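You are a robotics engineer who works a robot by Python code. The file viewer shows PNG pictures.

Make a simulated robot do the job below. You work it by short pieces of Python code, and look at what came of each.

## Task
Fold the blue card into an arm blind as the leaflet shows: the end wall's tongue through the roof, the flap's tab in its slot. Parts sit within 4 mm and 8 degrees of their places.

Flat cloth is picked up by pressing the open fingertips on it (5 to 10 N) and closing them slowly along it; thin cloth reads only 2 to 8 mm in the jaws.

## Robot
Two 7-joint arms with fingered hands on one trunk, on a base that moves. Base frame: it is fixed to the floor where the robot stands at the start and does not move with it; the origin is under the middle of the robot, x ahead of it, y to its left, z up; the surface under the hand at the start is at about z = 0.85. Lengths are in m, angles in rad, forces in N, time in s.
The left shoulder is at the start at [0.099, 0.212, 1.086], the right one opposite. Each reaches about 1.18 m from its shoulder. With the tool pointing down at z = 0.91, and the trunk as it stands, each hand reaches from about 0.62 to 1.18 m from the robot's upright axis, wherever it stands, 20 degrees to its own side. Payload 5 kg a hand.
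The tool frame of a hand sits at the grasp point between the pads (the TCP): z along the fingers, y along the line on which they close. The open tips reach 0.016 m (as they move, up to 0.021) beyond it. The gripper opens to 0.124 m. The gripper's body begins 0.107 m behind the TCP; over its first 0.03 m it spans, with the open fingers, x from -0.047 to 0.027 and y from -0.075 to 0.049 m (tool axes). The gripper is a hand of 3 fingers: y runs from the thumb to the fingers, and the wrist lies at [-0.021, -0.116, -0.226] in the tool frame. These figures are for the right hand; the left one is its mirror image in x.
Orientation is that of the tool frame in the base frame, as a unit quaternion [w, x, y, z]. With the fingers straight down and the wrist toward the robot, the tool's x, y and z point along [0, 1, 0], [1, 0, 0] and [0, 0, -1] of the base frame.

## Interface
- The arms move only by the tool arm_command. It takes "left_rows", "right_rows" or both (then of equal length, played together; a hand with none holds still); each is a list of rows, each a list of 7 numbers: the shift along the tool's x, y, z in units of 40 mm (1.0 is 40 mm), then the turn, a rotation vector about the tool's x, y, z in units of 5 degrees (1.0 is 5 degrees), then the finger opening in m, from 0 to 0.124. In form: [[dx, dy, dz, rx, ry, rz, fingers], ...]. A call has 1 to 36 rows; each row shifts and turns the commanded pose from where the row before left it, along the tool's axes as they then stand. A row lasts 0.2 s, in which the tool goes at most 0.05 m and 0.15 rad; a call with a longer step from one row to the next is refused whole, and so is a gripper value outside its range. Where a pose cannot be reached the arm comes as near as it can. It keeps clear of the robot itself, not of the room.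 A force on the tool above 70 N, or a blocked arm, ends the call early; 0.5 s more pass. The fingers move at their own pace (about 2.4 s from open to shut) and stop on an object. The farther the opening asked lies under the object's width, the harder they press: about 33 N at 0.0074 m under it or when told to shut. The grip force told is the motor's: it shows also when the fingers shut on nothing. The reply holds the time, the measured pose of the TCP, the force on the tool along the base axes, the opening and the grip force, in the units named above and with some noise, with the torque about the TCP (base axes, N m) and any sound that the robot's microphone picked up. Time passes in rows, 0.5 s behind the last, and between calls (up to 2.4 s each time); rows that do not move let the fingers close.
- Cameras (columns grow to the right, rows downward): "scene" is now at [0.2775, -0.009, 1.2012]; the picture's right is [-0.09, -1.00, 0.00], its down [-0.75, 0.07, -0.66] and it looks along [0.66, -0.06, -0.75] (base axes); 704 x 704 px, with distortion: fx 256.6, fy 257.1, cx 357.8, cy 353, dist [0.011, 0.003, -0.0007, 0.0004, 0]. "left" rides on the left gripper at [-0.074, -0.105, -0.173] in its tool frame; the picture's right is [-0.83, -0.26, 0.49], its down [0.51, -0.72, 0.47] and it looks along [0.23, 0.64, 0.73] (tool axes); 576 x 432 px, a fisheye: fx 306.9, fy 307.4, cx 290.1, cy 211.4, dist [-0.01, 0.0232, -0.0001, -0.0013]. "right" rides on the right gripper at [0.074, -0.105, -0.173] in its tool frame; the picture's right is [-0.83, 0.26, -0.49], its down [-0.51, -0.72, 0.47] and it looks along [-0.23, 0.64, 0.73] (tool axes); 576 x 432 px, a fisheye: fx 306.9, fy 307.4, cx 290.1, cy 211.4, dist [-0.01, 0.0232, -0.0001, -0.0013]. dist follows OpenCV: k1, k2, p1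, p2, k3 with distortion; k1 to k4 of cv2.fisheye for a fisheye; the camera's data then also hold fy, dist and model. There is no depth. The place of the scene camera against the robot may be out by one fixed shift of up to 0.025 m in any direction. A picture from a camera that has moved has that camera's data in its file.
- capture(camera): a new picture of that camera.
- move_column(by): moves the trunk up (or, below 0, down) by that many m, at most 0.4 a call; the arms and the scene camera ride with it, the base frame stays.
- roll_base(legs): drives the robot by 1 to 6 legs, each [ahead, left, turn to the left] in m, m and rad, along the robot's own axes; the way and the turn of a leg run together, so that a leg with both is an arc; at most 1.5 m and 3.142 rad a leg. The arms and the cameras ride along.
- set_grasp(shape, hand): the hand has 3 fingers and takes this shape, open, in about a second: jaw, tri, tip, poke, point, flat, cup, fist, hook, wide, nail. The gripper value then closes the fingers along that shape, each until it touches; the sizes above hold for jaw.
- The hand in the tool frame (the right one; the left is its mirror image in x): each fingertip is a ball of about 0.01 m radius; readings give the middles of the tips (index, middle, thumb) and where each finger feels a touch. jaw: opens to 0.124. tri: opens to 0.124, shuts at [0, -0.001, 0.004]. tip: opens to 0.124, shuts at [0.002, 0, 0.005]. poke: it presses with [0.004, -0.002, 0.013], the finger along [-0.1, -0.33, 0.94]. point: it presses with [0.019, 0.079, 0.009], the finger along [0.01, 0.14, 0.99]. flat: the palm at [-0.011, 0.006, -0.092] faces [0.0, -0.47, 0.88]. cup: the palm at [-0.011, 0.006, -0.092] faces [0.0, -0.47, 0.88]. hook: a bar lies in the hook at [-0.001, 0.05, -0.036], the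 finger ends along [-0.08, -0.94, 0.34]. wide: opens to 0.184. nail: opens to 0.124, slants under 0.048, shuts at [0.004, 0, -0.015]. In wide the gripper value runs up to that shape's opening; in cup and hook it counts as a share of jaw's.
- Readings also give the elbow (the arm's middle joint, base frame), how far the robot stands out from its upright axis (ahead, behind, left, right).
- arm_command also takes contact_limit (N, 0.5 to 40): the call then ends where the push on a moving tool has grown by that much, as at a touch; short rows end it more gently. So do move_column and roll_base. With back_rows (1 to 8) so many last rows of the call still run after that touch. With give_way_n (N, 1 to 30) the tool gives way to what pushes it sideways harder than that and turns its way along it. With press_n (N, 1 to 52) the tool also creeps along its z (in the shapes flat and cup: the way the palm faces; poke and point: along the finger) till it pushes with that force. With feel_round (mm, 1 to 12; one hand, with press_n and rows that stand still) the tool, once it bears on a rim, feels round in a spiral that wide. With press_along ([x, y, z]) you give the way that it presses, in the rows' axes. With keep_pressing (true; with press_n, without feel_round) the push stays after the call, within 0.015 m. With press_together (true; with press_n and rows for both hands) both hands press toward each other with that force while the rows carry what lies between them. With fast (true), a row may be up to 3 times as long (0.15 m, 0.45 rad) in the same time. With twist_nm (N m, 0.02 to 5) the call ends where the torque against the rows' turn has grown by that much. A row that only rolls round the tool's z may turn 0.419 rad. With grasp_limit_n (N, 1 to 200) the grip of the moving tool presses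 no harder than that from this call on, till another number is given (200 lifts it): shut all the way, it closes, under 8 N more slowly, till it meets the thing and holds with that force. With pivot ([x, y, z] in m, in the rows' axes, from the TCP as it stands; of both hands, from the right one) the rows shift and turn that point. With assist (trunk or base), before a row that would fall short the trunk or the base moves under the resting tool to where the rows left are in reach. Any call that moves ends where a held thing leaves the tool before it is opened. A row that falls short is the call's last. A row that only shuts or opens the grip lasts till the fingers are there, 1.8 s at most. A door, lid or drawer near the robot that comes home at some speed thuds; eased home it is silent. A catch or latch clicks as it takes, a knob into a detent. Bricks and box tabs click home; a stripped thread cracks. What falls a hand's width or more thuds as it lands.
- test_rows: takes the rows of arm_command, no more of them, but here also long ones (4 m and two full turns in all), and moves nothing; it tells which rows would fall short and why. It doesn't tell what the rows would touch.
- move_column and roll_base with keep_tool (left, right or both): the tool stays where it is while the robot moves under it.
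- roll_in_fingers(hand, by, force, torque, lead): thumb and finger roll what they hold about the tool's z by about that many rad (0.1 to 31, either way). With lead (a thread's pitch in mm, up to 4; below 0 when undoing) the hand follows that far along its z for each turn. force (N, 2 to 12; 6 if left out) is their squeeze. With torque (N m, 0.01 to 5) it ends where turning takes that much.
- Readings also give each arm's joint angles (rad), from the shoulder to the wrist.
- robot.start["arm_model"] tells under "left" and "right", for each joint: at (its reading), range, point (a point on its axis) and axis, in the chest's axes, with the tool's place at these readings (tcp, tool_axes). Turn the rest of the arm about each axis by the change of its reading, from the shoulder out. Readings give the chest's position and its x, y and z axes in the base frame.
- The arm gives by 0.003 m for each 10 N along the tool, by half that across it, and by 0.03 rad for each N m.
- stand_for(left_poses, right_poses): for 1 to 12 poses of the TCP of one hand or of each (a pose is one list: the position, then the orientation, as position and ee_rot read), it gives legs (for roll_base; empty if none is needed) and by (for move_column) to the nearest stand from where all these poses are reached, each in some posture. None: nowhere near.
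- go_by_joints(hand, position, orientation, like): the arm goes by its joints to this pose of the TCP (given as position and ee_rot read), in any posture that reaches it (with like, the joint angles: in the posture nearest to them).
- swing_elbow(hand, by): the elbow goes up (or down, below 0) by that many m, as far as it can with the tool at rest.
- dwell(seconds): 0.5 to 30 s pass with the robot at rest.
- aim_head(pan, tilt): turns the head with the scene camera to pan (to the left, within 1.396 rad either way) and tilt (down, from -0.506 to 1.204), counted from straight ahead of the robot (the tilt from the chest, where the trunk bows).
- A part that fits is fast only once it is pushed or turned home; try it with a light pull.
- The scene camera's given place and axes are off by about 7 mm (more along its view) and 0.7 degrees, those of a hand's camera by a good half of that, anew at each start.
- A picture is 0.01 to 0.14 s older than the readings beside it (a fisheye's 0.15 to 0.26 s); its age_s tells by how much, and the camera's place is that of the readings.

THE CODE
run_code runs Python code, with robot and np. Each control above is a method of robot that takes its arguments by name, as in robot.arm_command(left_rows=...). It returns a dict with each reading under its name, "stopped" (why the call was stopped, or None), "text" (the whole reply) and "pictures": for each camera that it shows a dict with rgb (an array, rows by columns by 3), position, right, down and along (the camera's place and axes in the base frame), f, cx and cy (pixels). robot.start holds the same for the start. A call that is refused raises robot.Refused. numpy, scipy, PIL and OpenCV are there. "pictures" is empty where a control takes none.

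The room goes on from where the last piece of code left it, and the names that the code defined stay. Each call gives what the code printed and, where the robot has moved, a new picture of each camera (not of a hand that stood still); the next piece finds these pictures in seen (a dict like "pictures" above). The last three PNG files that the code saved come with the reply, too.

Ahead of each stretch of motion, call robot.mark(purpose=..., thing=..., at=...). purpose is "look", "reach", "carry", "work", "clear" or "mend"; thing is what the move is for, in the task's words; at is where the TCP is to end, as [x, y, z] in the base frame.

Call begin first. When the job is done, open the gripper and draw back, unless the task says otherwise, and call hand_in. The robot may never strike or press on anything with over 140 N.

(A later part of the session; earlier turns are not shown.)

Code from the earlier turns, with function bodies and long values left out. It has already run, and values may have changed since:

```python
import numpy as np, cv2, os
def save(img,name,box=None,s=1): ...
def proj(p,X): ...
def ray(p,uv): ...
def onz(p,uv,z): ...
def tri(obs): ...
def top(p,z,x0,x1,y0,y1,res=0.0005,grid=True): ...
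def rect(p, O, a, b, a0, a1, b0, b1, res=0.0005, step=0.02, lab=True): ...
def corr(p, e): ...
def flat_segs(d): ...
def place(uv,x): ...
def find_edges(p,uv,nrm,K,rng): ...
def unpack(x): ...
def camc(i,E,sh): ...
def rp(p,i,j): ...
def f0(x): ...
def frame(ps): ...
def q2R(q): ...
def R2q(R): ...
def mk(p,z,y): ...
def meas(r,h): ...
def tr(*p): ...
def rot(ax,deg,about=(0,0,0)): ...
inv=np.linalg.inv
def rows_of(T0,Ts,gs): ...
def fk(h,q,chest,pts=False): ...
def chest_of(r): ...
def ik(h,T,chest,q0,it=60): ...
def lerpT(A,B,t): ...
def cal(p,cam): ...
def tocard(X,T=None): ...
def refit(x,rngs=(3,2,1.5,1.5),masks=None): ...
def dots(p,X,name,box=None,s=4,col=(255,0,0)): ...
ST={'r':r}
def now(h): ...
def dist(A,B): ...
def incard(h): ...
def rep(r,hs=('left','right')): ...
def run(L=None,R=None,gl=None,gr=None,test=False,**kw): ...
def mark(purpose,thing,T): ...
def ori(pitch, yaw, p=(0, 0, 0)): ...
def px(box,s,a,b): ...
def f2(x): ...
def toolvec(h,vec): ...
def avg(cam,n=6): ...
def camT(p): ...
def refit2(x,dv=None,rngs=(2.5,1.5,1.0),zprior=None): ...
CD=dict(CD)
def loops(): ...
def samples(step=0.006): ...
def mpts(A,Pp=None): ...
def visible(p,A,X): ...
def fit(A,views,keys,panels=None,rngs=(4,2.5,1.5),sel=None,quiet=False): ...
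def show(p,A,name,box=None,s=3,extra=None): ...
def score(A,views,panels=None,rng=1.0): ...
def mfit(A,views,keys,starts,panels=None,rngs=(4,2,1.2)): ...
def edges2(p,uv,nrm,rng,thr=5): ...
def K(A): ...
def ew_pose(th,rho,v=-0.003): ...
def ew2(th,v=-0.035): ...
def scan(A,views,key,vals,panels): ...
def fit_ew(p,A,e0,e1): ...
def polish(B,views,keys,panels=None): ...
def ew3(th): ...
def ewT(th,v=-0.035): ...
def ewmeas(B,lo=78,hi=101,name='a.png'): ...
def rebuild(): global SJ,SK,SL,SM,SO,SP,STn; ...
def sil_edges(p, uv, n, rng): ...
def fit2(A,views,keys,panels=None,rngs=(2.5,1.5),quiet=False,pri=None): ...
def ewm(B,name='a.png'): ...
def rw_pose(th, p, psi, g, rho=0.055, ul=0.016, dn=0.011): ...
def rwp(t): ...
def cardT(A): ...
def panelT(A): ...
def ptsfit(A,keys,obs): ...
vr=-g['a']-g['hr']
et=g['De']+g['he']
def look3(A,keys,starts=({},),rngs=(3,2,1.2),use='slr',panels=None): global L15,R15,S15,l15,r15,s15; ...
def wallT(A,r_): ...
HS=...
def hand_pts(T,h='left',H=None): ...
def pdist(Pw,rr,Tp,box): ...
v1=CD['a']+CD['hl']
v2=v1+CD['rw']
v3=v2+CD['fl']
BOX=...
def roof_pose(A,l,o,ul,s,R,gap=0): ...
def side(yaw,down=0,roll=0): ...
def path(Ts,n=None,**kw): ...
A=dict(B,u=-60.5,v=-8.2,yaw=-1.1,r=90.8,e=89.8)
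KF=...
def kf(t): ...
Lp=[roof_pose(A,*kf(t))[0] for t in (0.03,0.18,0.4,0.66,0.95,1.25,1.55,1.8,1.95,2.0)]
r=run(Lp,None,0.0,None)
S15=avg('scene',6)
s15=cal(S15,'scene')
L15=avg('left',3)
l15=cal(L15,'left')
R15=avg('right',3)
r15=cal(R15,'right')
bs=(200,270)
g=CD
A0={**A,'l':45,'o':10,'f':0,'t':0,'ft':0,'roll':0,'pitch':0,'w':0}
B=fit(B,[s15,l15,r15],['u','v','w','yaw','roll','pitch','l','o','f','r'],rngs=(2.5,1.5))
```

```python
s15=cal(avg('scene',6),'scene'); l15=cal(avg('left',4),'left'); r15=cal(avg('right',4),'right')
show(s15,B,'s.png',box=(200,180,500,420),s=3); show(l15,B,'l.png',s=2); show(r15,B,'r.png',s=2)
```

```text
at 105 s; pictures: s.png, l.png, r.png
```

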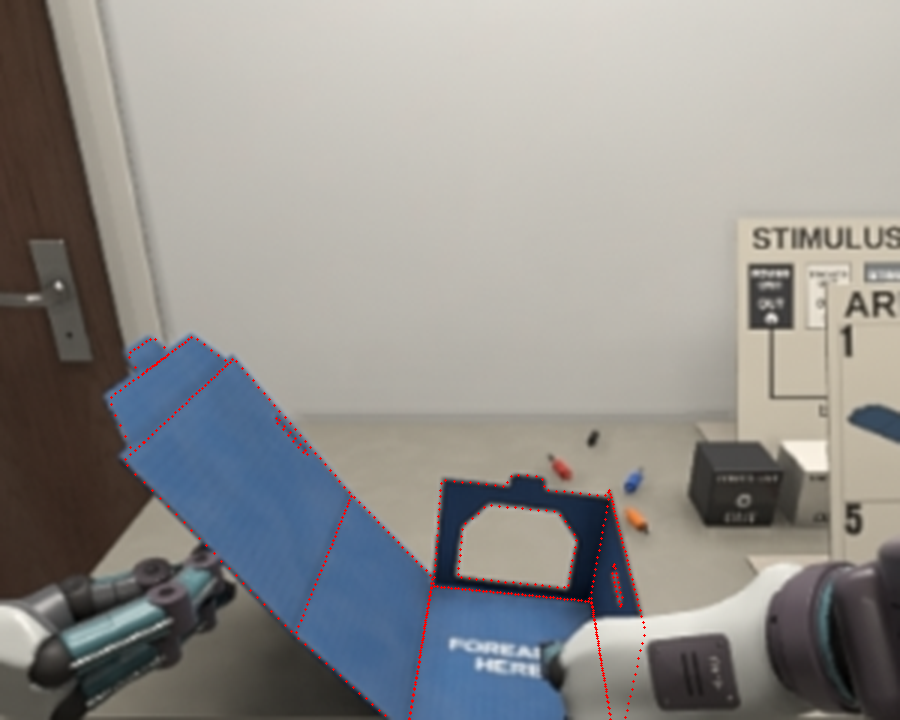

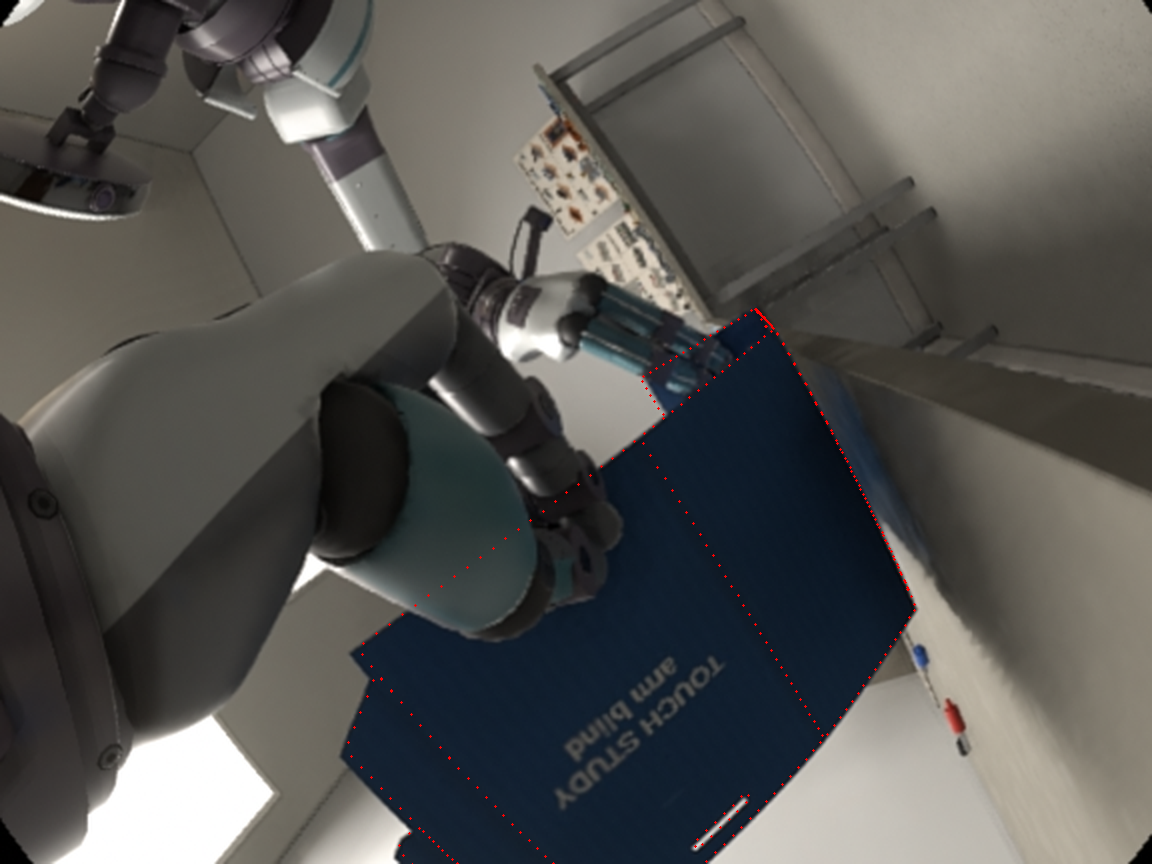

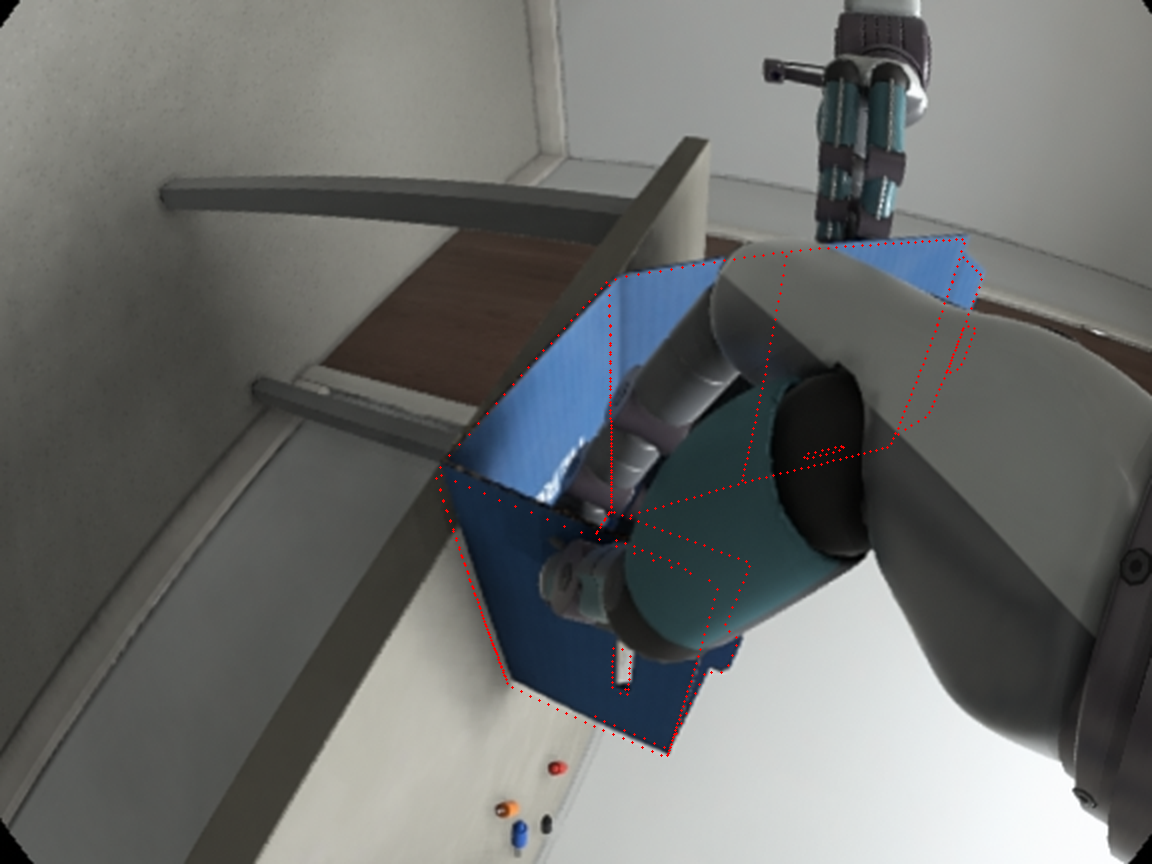

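```python
Tp=K(B)@panelT(B)['o']; TL=incard('left')
c=inv(Tp)@TL@np.array([0.003,0.002,0.004,1]); print('contact u,s,n',c[0],c[1]-v1,c[2])
print(HS.round(4)[:12]); d_=pdist(*hand_pts(TL),Tp,BOX['o']); print(d_.min(),np.argmin(d_))
ts=np.arange(2.25,7.01,0.25)
Ls=[roof_pose(A,*kf(t))[0] for t in ts]
for t,T in zip(ts,Ls): print(t,(T[:3,3]*1000).round(0),T[:3,2].round(2),T[:3,1].round(2),roof_pose(A,*kf(t))[1:])
run(L=path([TL]+Ls),gl=0.0,test=True)
print(ST['r']['left_joint angles'],[j['range'] for j in robot.start['arm_model']['left']['joints']] if 'joints' in robot.start['arm_model']['left'] else robot.start['arm_model']['left'].keys())
```

```text
contact u,s,n 0.013097348205219746 0.06110144807832435 -0.02479185803358442
[[-0.0095  0.006   0.005   0.0105]
 [ 0.0145  0.004   0.0035  0.0105]
 [ 0.     -0.007   0.003   0.011 ]
 [-0.0095  0.005   0.015   0.004 ]
 [ 0.0145  0.003   0.0135  0.004 ]
 [ 0.     -0.008   0.0135  0.004 ]
 [-0.01    0.022  -0.011   0.0115]
 [ 0.015   0.021  -0.012   0.0115]
 [-0.012   0.038  -0.034   0.013 ]
 [ 0.015   0.037  -0.035   0.013 ]
 [-0.013   0.037  -0.06    0.012 ]
 [ 0.016   0.037  -0.06    0.012 ]]
0.004726173716476014 1
2.25 [-38. 174. 140.] [ 0.68 -0.74 -0.02] [-0.74 -0.68  0.  ] (7, 0.01656843870878219)
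2.5 [-38. 155. 152.] [ 0.64 -0.77 -0.04] [-0.77 -0.64  0.  ] (7, 0.014631674587726592)
2.75 [-37. 136. 161.] [ 0.61 -0.79 -0.07] [-0.79 -0.61  0.  ] (4, 0.01370757132768631)
3.0 [-37. 117. 168.] [ 0.57 -0.82 -0.09] [-0.82 -0.57  0.  ] (3, 0.013973965942859653)
3.25 [-36. 102. 173.] [ 0.54 -0.83 -0.12] [-0.83 -0.55  0.05] (3, 0.015404347479343416)
3.5 [-36.  87. 175.] [ 0.52 -0.84 -0.15] [-0.84 -0.53  0.1 ] (3, 0.01667728215456009)
3.75 [-35.  71. 177.] [ 0.49 -0.85 -0.18] [-0.84 -0.51  0.15] (3, 0.01777067333459854)
4.0 [-34.  55. 177.] [ 0.46 -0.86 -0.21] [-0.84 -0.5   0.2 ] (3, 0.01866789430379867)
4.25 [-30.  48. 177.] [ 0.44 -0.86 -0.28] [-0.81 -0.51  0.29] (3, 0.019190507233142855)
4.5 [-26.  41. 176.] [ 0.41 -0.84 -0.34] [-0.76 -0.52  0.37] (3, 0.019506877958774566)
4.75 [-21.  34. 175.] [ 0.39 -0.83 -0.41] [-0.71 -0.55  0.45] (3, 0.019613948166370396)
5.0 [-17.  26. 172.] [ 0.36 -0.81 -0.47] [-0.64 -0.58  0.51] (3, 0.01951619476079941)
5.25 [-13.  18. 169.] [ 0.33 -0.77 -0.54] [-0.54 -0.63  0.56] (3, 0.019191608726978303)
5.5 [ -9.  10. 164.] [ 0.31 -0.73 -0.62] [-0.43 -0.68  0.59] (3, 0.01866646736860276)
5.75 [ -4.   2. 159.] [ 0.28 -0.68 -0.68] [-0.31 -0.74  0.6 ] (3, 0.017965099513530737)
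6.0 [  0.  -5. 152.] [ 0.25 -0.62 -0.74] [-0.19 -0.78  0.59] (3, 0.017117662727832793)
6.25 [  2. -10. 145.] [ 0.23 -0.58 -0.78] [-0.1  -0.81  0.57] (5, 0.01660405784845352)
6.5 [  5. -15. 139.] [ 0.21 -0.53 -0.82] [-0.01 -0.84  0.54] (5, 0.01693770617246628)
6.75 [  7. -19. 131.] [ 0.2  -0.48 -0.85] [ 0.08 -0.86  0.51] (5, 0.01715717881917954)
7.0 [  9. -23. 124.] [ 0.18 -0.44 -0.88] [ 0.16 -0.87  0.46] (5, 0.017255962789058686)
['every row is in reach']
[1.372, 1.225, -0.787, 1.976, -0.319, 0.798, 0.115] dict_keys(['at', 'range', 'point', 'axis', 'slides', 'tcp', 'tool_axes'])
at 105 s; pictures: scene
```

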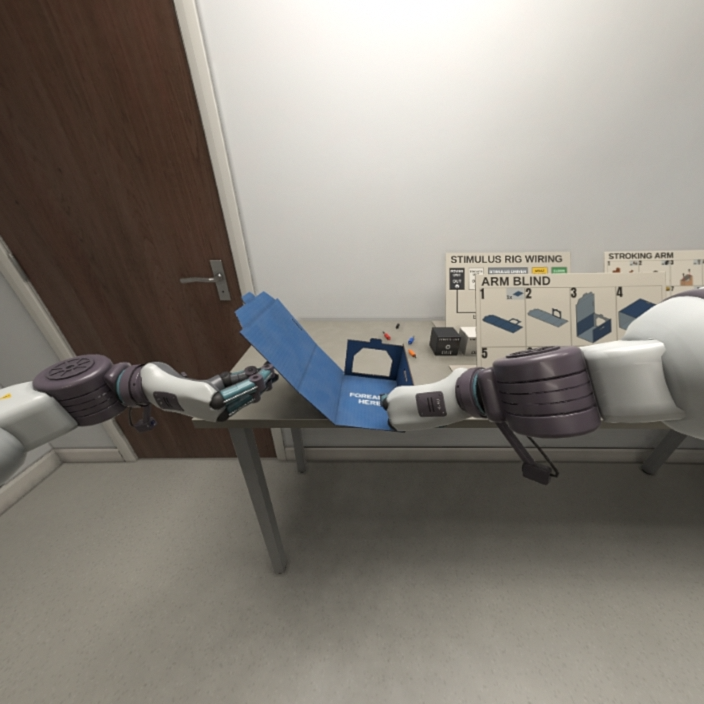

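```python
KA=np.array([(50,4,0.014,0.062,-45,0,0),(62,4,0.017,0.061,-50,2,0),(76,6,0.02,0.060,-56,6,-3),(90,10,0.024,0.059,-61,11,-10),(90.5,28,0.028,0.058,-63,18,-20),(90.5,48,0.042,0.059,-66,30,-38),(90.5,68,0.06,0.066,-68,48,-62),(90.5,90,0.074,0.085,-68,62,-80)],float)
A2={**A,'u':-59.5,'v':-8.5,'yaw':-1.8}
ts=np.arange(0.5,4.01,0.25)
Ls=[roof_pose(A2,*kf(t))[0] for t in ts]
for t,T in list(zip(ts,Ls))[::2]: print(t,(T[:3,3]*1000).round(0),T[:3,2].round(2))
P=path([TL]+Ls,14)
mark('work','left side wall of the blue card',P[-1])
r=run(L=P,gl=0.0); rep(r,['right'])
B=look3({**A2,'l':90,'o':28,'f':2,'roll':0,'pitch':0,'w':0,'r':90},['u','v','w','yaw','roll','l','o','r'],starts=[dict(o=o,l=l,roll=ro,w=ro*1.22) for o in (20,28,36) for l in (84,90) for ro in (0,4)])
show(s15,B,'s.png',box=(250,220,480,440),s=4); show(l15,B,'l.png',s=2); show(r15,B,'r.png',s=2)
```

```text
0.5 [-40. 173. 126.] [ 0.68 -0.74 -0.02]
1.0 [-39. 158. 137.] [ 0.64 -0.77 -0.03]
1.5 [-38. 138. 147.] [ 0.6  -0.8  -0.07]
2.0 [-37. 117. 155.] [ 0.56 -0.82 -0.1 ]
2.5 [-35.  95. 159.] [ 0.52 -0.84 -0.15]
3.0 [-34.  75. 162.] [ 0.48 -0.86 -0.19]
3.5 [-33.  66. 162.] [ 0.45 -0.85 -0.25]
4.0 [-31.  57. 161.] [ 0.43 -0.85 -0.31]
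t 107.7 stopped: None
left p [-32.5  58.3 162.6] z [ 0.424 -0.85  -0.314] y [-0.793 -0.515  0.324] F [-0.1  2.   1.3] M [ 0.05 -0.   -0.05] gap 0.0 grip 7.6
   tips [[-39.4, 51.7, 155.3], [-27.9, 49.5, 176.2], [-28.4, 58.9, 161.0]] q [1.758, 0.941, -1.037, 1.838, -0.443, 0.942, 0.787]
{'right_touch': [[0.0106, -0.0003, 0.0044], [-0.0144, -0.005, 0.0029], [-0.0006, -0.005, 0.0034]], "left joints allow a turn about the tool's z of": [3.491, -4.189]}
t 107.7 stopped: None
right p [-45.  -72.3  55.9] z [ 0.819 -0.048 -0.572] y [-0.032  0.991 -0.129] F [-0.2 -1.6  1.3] M [ 0.13 -0.05 -0.05] gap 0.0007 grip 20.3
   tips [[-47.6, -67.7, 43.9], [-33.3, -67.3, 66.7], [-42.2, -85.1, 55.3]] q [2.752, 0.908, -2.26, 2.346, -2.615, 0.545, -3.021]
{'right_touch': [[0.0106, -0.0003, 0.0044], [-0.0144, -0.005, 0.0029], [-0.0006, -0.005, 0.0034]], "left joints allow a turn about the tool's z of": [3.491, -4.189]}
score 404
{'u': '-61.1+-0.1', 'v': '-7.1+-0.1', 'w': '3.5+-0.1', 'yaw': '-2.1+-0.0', 'roll': '1.0+-0.1', 'l': '91.8+-0.1', 'o': '25.6+-0.2', 'r': '89.6+-0.1'} [312, 136, 156] med 0.33362169768735095
at 108 s; pictures: scene, left, s.png, l.png, r.png
```

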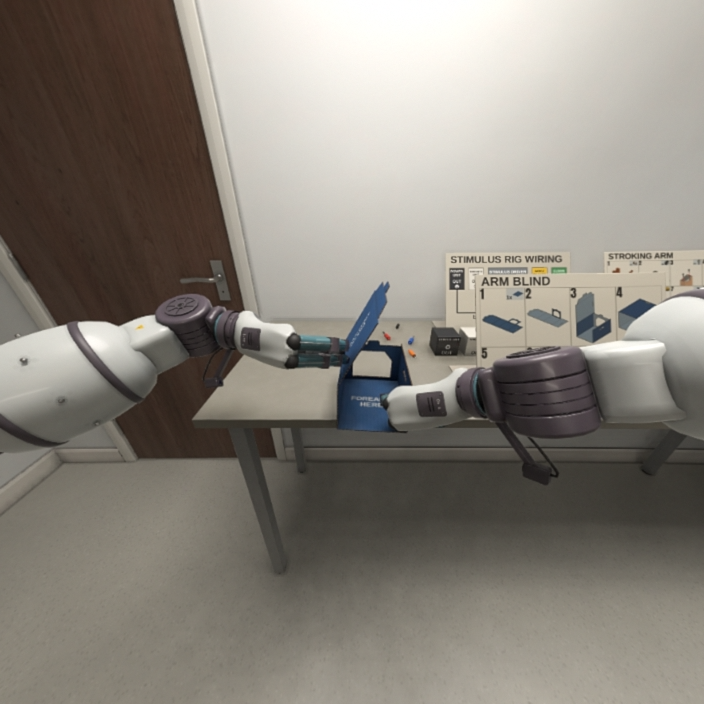

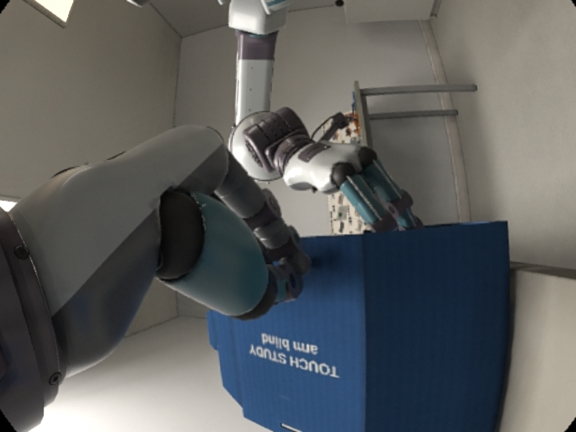

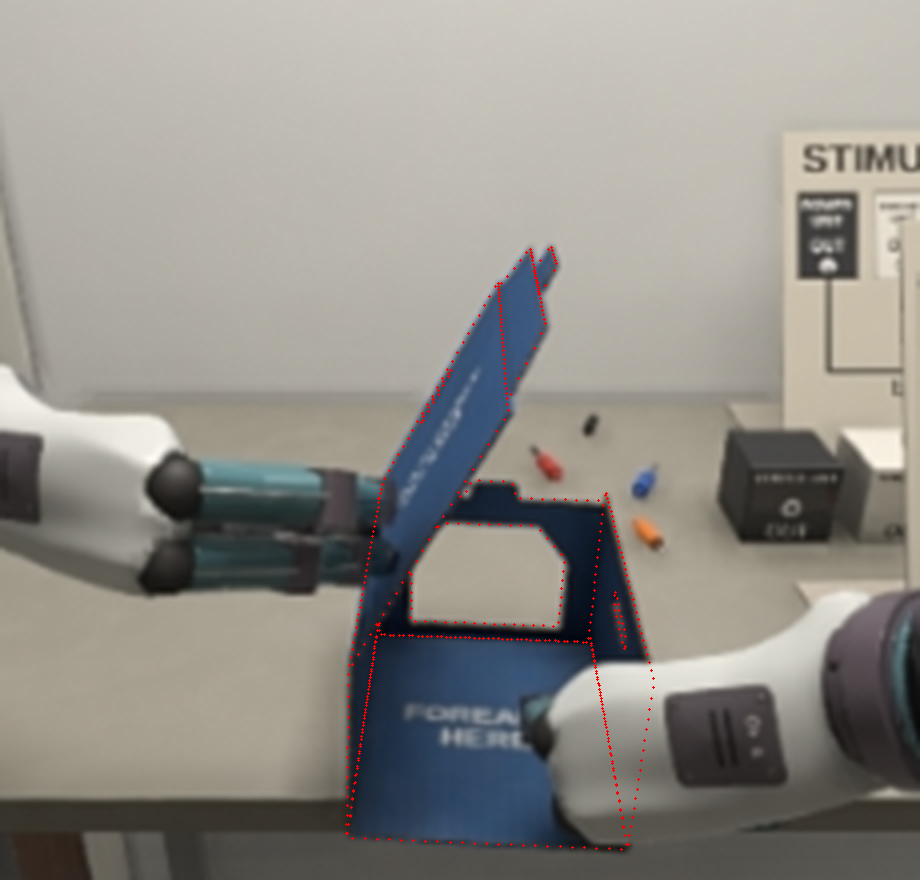

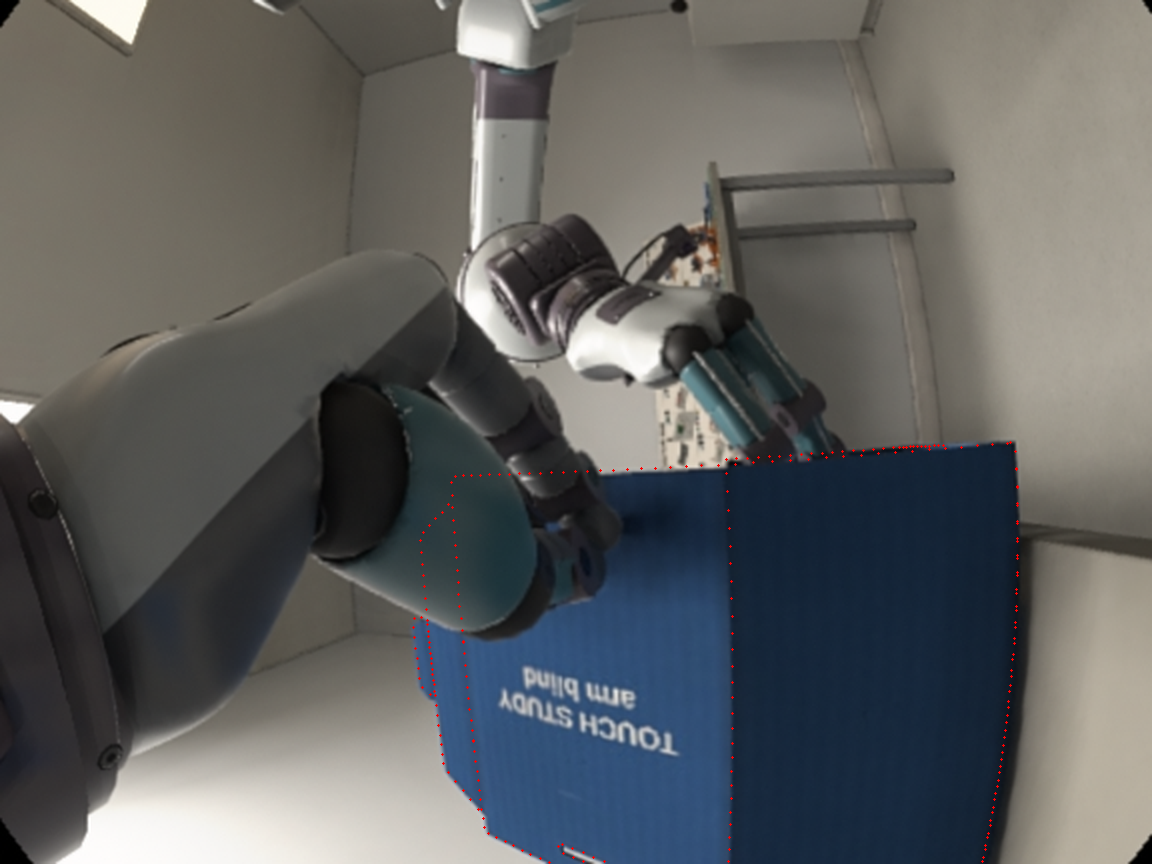

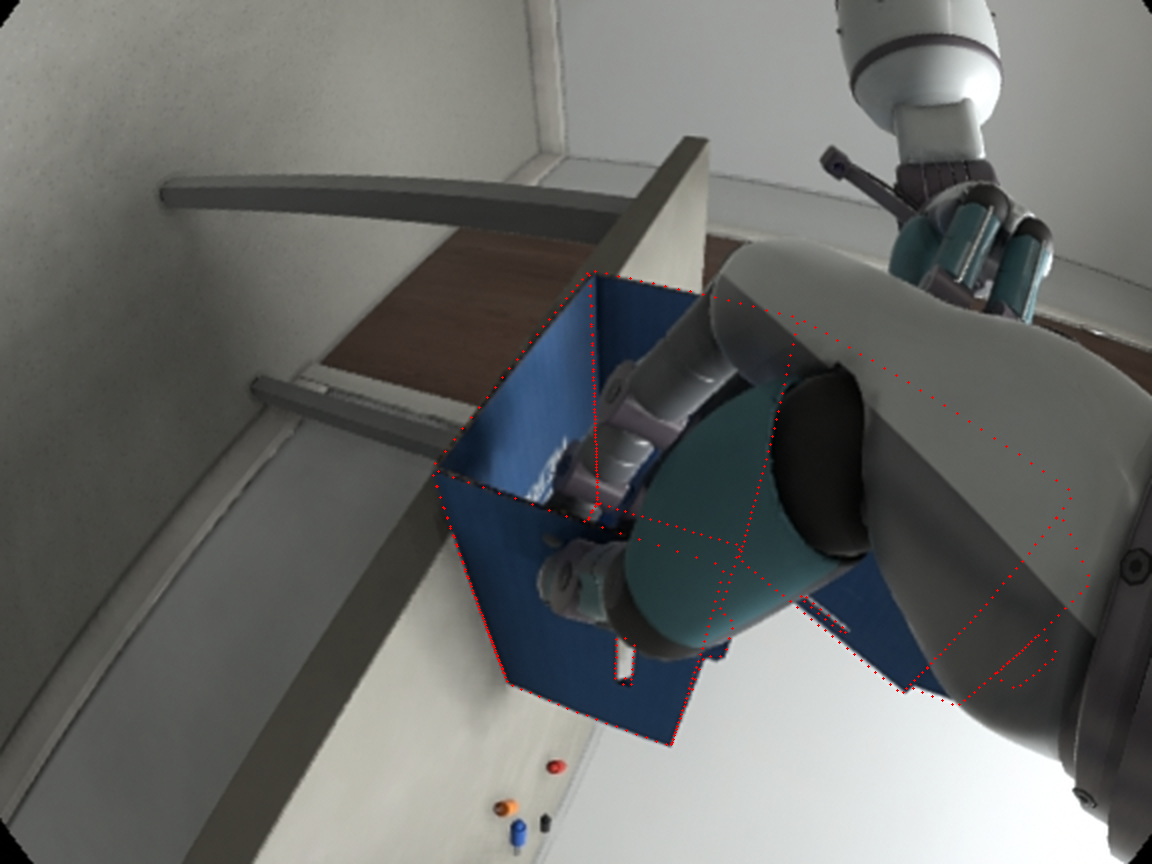

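```python
B=fit(B,[s15,l15,r15],['u','v','w','yaw','roll','pitch','l','o','r','e','f'],rngs=(2,1.2))
TR=incard('right'); TL=incard('left')
for o in (60,70,80,90):
    PT=panelT({**B,'o':o,'l':90.5})
    print(o,[(k,round(1000*pdist(*hand_pts(TR,'right'),K(B)@PT[k],BOX[k]).min(),1)) for k in 'oft'])
Tp=K(B)@panelT(B)['o']
c=inv(Tp)@TL@np.array([0.003,0.002,0.004,1]); print('contact u,s,n',c[0],c[1]-v1,c[2], pdist(*hand_pts(TL),Tp,BOX['o']).min())
# hand-hand clearance
for t in (5,6,7):
    T=roof_pose(A2,*kf(t))[0]; a,ra=hand_pts(T); b,rb=hand_pts(TR,'right')
    print(t,(np.linalg.norm(a[:,None]-b[None],axis=2)-ra[:,None]-rb[None]).min())
print(len(HS)); print(HS.round(3))
```

```text
{'u': '-61.3+-0.1', 'v': '-8.0+-0.1', 'w': '4.9+-0.1', 'yaw': '-1.9+-0.0', 'roll': '0.8+-0.1', 'pitch': '0.5+-0.0', 'l': '91.4+-0.1', 'o': '26.7+-0.2', 'r': '90.1+-0.1', 'e': '90.9+-0.4', 'f': '0.4+-0.5'} [317, 151, 154] med 0.25943881495069043
60 [('o', np.float64(43.8)), ('f', np.float64(71.7)), ('t', np.float64(124.7))]
70 [('o', np.float64(34.6)), ('f', np.float64(60.9)), ('t', np.float64(102.8))]
80 [('o', np.float64(22.5)), ('f', np.float64(42.6)), ('t', np.float64(81.8))]
90 [('o', np.float64(10.0)), ('f', np.float64(23.7)), ('t', np.float64(63.5))]
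contact u,s,n 0.026683129861282726 0.05224657393047738 -0.022175273454054876 0.0011697888334005948
5 0.07592728802484329
6 0.06409166794384974
7 0.04970402520912065
21
[[-0.01   0.006  0.005  0.01 ]
 [ 0.014  0.004  0.004  0.01 ]
 [ 0.    -0.007  0.003  0.011]
 [-0.01   0.005  0.015  0.004]
 [ 0.014  0.003  0.014  0.004]
 [ 0.    -0.008  0.014  0.004]
 [-0.01   0.022 -0.011  0.012]
 [ 0.015  0.021 -0.012  0.012]
 [-0.012  0.038 -0.034  0.013]
 [ 0.015  0.037 -0.035  0.013]
 [-0.013  0.037 -0.06   0.012]
 [ 0.016  0.037 -0.06   0.012]
 [-0.014  0.035 -0.085  0.016]
 [ 0.017  0.035 -0.085  0.017]
 [ 0.    -0.022 -0.018  0.013]
 [ 0.    -0.035 -0.055  0.015]
 [ 0.    -0.045 -0.09   0.025]
 [ 0.003  0.015 -0.115  0.035]
 [ 0.012 -0.04  -0.15   0.035]
 [ 0.021 -0.116 -0.226  0.06 ]
 [-0.074 -0.105 -0.173  0.026]]
at 108 s; pictures: none, as the robot has not moved
```

```python
A2={**A,'u':-61,'v':-8.3,'yaw':-1.9,'w':2.0}
KA[4]=(91,27,0.027,0.054,-63,18,-20); KA[5]=(91,48,0.042,0.057,-66,30,-38); KA[6]=(91,70,0.06,0.067,-68,48,-62); KA[7,0]=91
ts=np.arange(4.25,6.01,0.25)
Ls=[roof_pose(A2,*kf(t))[0] for t in ts]
P=path([TL]+Ls,10)
mark('work','roof of the blue card',P[-1])
r=run(L=P,gl=0.0); rep(r,['right'])
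B=look3({**B,'o':70},['u','v','w','yaw','roll','pitch','l','o','r'],starts=[dict(o=o) for o in (62,66,70,74)])
show(s15,B,'s.png',box=(300,280,460,440),s=6); show(l15,B,'l.png',s=2); show(r15,B,'r.png',s=2)
```

```text
t 110.2 stopped: None
left p [ -2.3   7.  145.6] z [ 0.255 -0.621 -0.741] y [-0.182 -0.783  0.594] F [-0.7  0.2  0.6] M [ 0.    0.   -0.03] gap 0.0 grip 7.7
   tips [[-10.6, -1.3, 143.0], [12.4, -0.1, 149.7], [-0.9, 9.1, 142.0]] q [2.126, 0.885, -1.449, 1.831, -0.567, 0.614, 1.738]
{'right_touch': [[0.0092, -0.0008, 0.0037], [-0.0157, -0.0044, 0.0028], [-0.0008, -0.0028, 0.0031]], "left joints allow a turn about the tool's z of": [6.283, -3.84]}
t 110.2 stopped: None
right p [-45.1 -72.   55.5] z [ 0.82  -0.048 -0.571] y [-0.034  0.991 -0.133] F [ 0.  -0.3  1.4] M [ 0.07 -0.06 -0.04] gap 0.0007 grip 19.9
   tips [[-46.9, -67.2, 45.2], [-33.9, -66.2, 66.6], [-42.3, -84.8, 54.9]] q [2.752, 0.906, -2.262, 2.344, -2.615, 0.543, -3.021]
{'right_touch': [[0.0092, -0.0008, 0.0037], [-0.0157, -0.0044, 0.0028], [-0.0008, -0.0028, 0.0031]], "left joints allow a turn about the tool's z of": [6.283, -3.84]}
score 429
{'u': '-62.9+-0.1', 'v': '-8.1+-0.1', 'w': '2.7+-0.1', 'yaw': '-1.6+-0.1', 'roll': '-0.3+-0.1', 'pitch': '0.3+-0.0', 'l': '90.7+-0.1', 'o': '68.8+-0.1', 'r': '90.1+-0.1'} [240, 103, 210] med 0.20809866452771716
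at 110 s; pictures: scene, left, s.png, l.png, r.png
```

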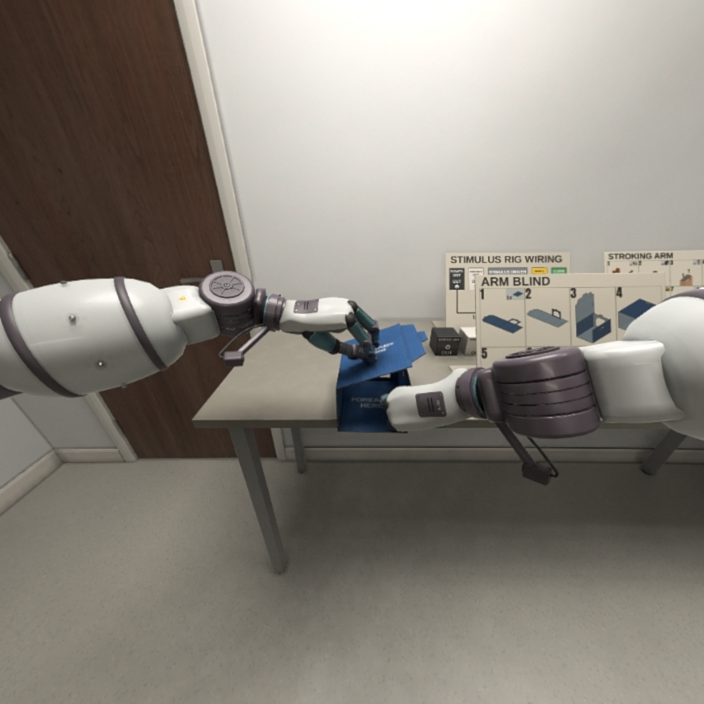

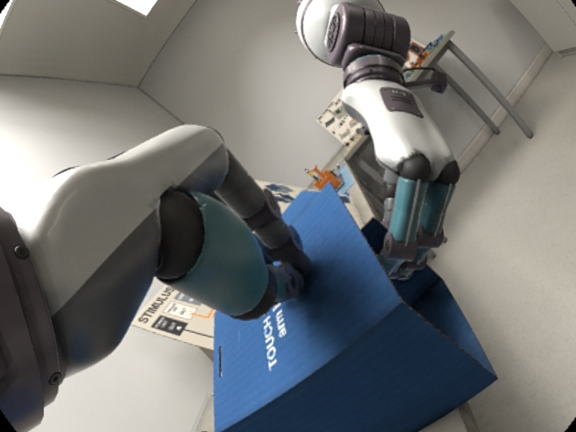

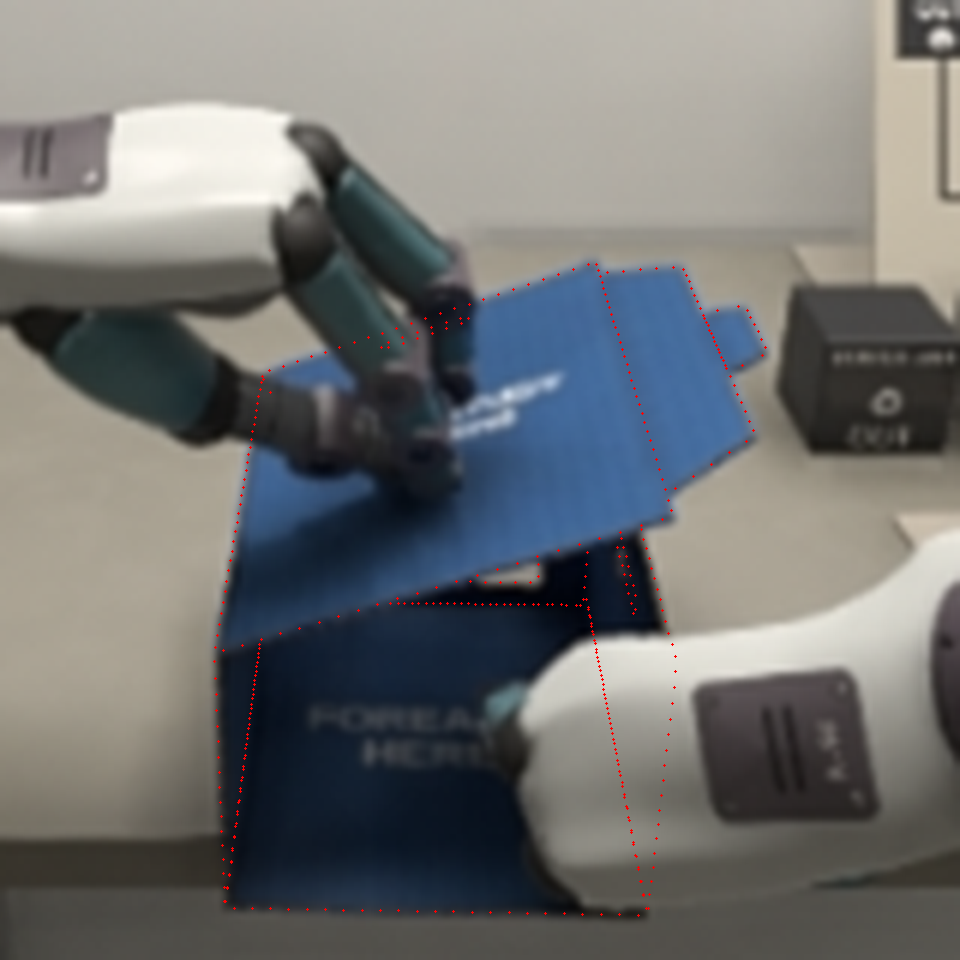

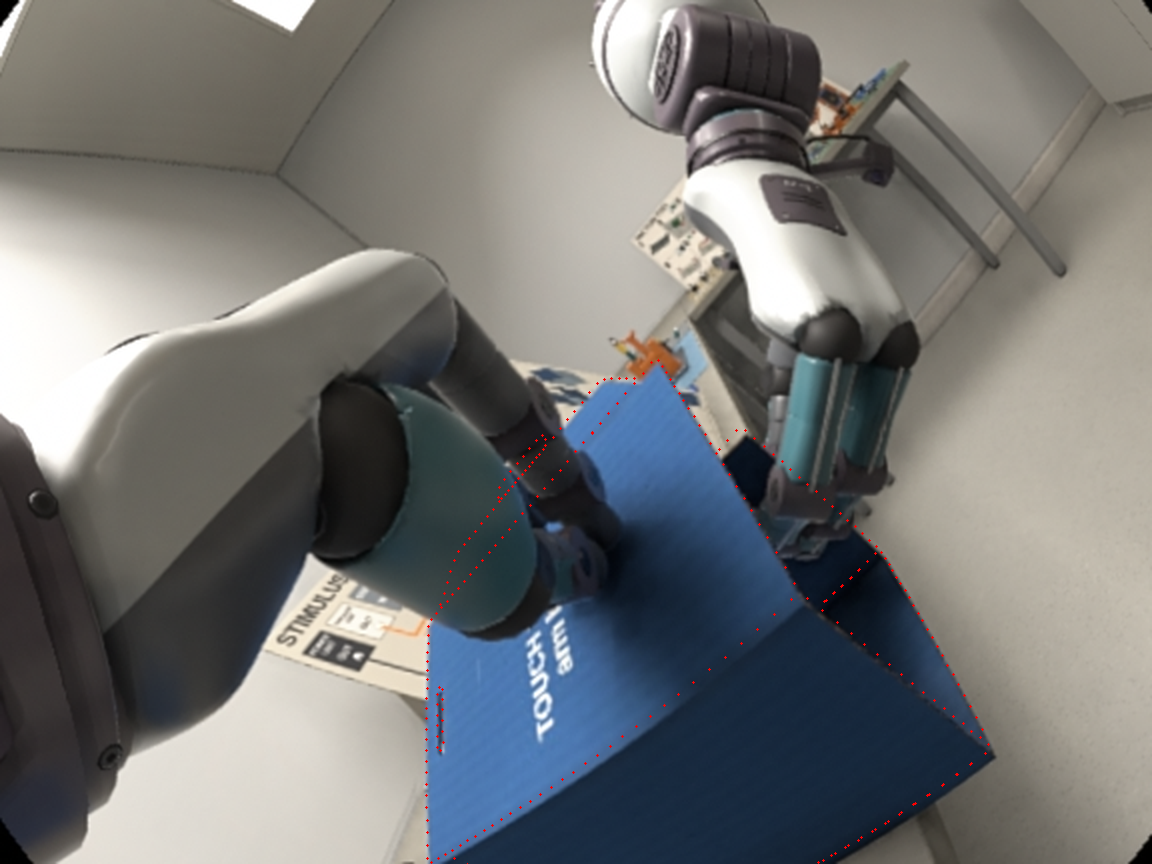

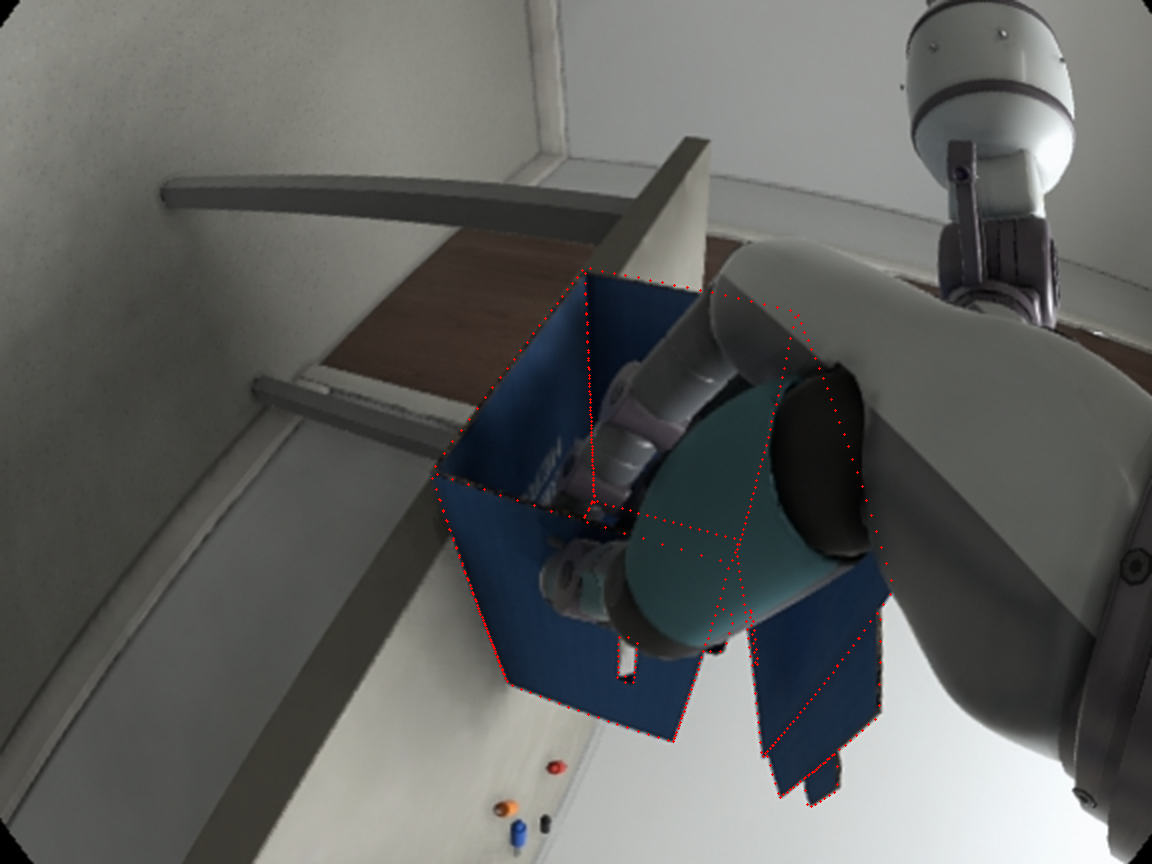

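```python
A2={**A,'u':-62.5,'v':-8.3,'yaw':-1.7,'w':0.0}
TL=incard('left')
ts=np.arange(6.25,7.01,0.25)
Ls=[roof_pose(A2,*kf(t))[0] for t in ts]
P=path([TL]+Ls,9)
print([(T[:3,3]*1000).round(1).tolist() for T in P])
mark('work','roof of the blue card, onto the tongue',P[-1])
r=run(L=P,gl=0.0,contact_limit=3.5); rep(r,['right']); print(r['text'][-300:])
B=look3({**B,'o':88},['u','v','w','yaw','roll','pitch','l','o','r'],starts=[dict(o=o) for o in (78,82,86,90)])
show(s15,B,'s.png',box=(300,280,460,440),s=6); save(L15['rgb'] if isinstance(L15,dict) else L15,'l.png',s=2); show(r15,B,'r.png',s=2)
```

```text
[[-2.5, 4.6, 143.2], [-2.5, 1.7, 140.6], [-2.3, -1.8, 138.0], [-0.4, -6.0, 135.7], [1.6, -10.3, 132.9], [3.4, -14.3, 129.7], [4.9, -17.5, 126.9], [6.1, -20.0, 124.4], [7.1, -22.0, 122.3]]
t 112.5 stopped: None
left p [  4.8 -21.4 122.3] z [ 0.179 -0.437 -0.881] y [ 0.161 -0.871  0.465] F [-0.4 -0.1  1.3] M [ 0.03 -0.01 -0.03] gap 0.0 grip 7.7
   tips [[-1.8, -31.1, 120.2], [21.3, -24.8, 121.5], [4.7, -18.5, 118.9]] q [2.459, 0.792, -1.841, 1.864, -0.757, 0.4, 2.309]
{'right_touch': [[0.0086, -0.0004, 0.004], [-0.0159, -0.0036, 0.0029], [-0.0009, -0.004, 0.0026]], "left joints allow a turn about the tool's z of": [5.76, -0.524]}
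t 112.5 stopped: None
right p [-45.2 -72.1  55.5] z [ 0.82  -0.048 -0.571] y [-0.034  0.991 -0.133] F [ 0.8 -0.6  1.6] M [ 0.08 -0.02 -0.04] gap 0.0006 grip 20.1
   tips [[-47.0, -67.2, 45.2], [-34.0, -66.2, 66.6], [-42.4, -84.9, 54.9]] q [2.752, 0.906, -2.26, 2.344, -2.615, 0.543, -3.021]
{'right_touch': [[0.0086, -0.0004, 0.004], [-0.0159, -0.0036, 0.0029], [-0.0009, -0.004, 0.0026]], "left joints allow a turn about the tool's z of": [5.76, -0.524]}
4]
trunk travel left (down, up): [-0.277, 0.286]
robot x, y, heading: [-0.0139, 0.2551, -0.335]
stands out: [0.774, 0.297, 0.615, 0.662]
chest position: [0.0631, 0.2289, 1.1012]
chest axes: [[0.7635, -0.2678, -0.5876], [0.3311, 0.9436, 0.0003], [0.5544, -0.1948, 0.8091]]
head pan, tilt: [0.0, 0.497]
score 414
{'u': '-62.6+-0.1', 'v': '-7.7+-0.1', 'w': '2.7+-0.1', 'yaw': '-1.3+-0.0', 'roll': '-0.1+-0.1', 'pitch': '0.2+-0.0', 'l': '90.4+-0.1', 'o': '89.4+-0.1', 'r': '90.0+-0.1'} [195, 188, 194] med 0.2435163942729029
at 112 s; pictures: scene, left, s.png, l.png, r.png
```

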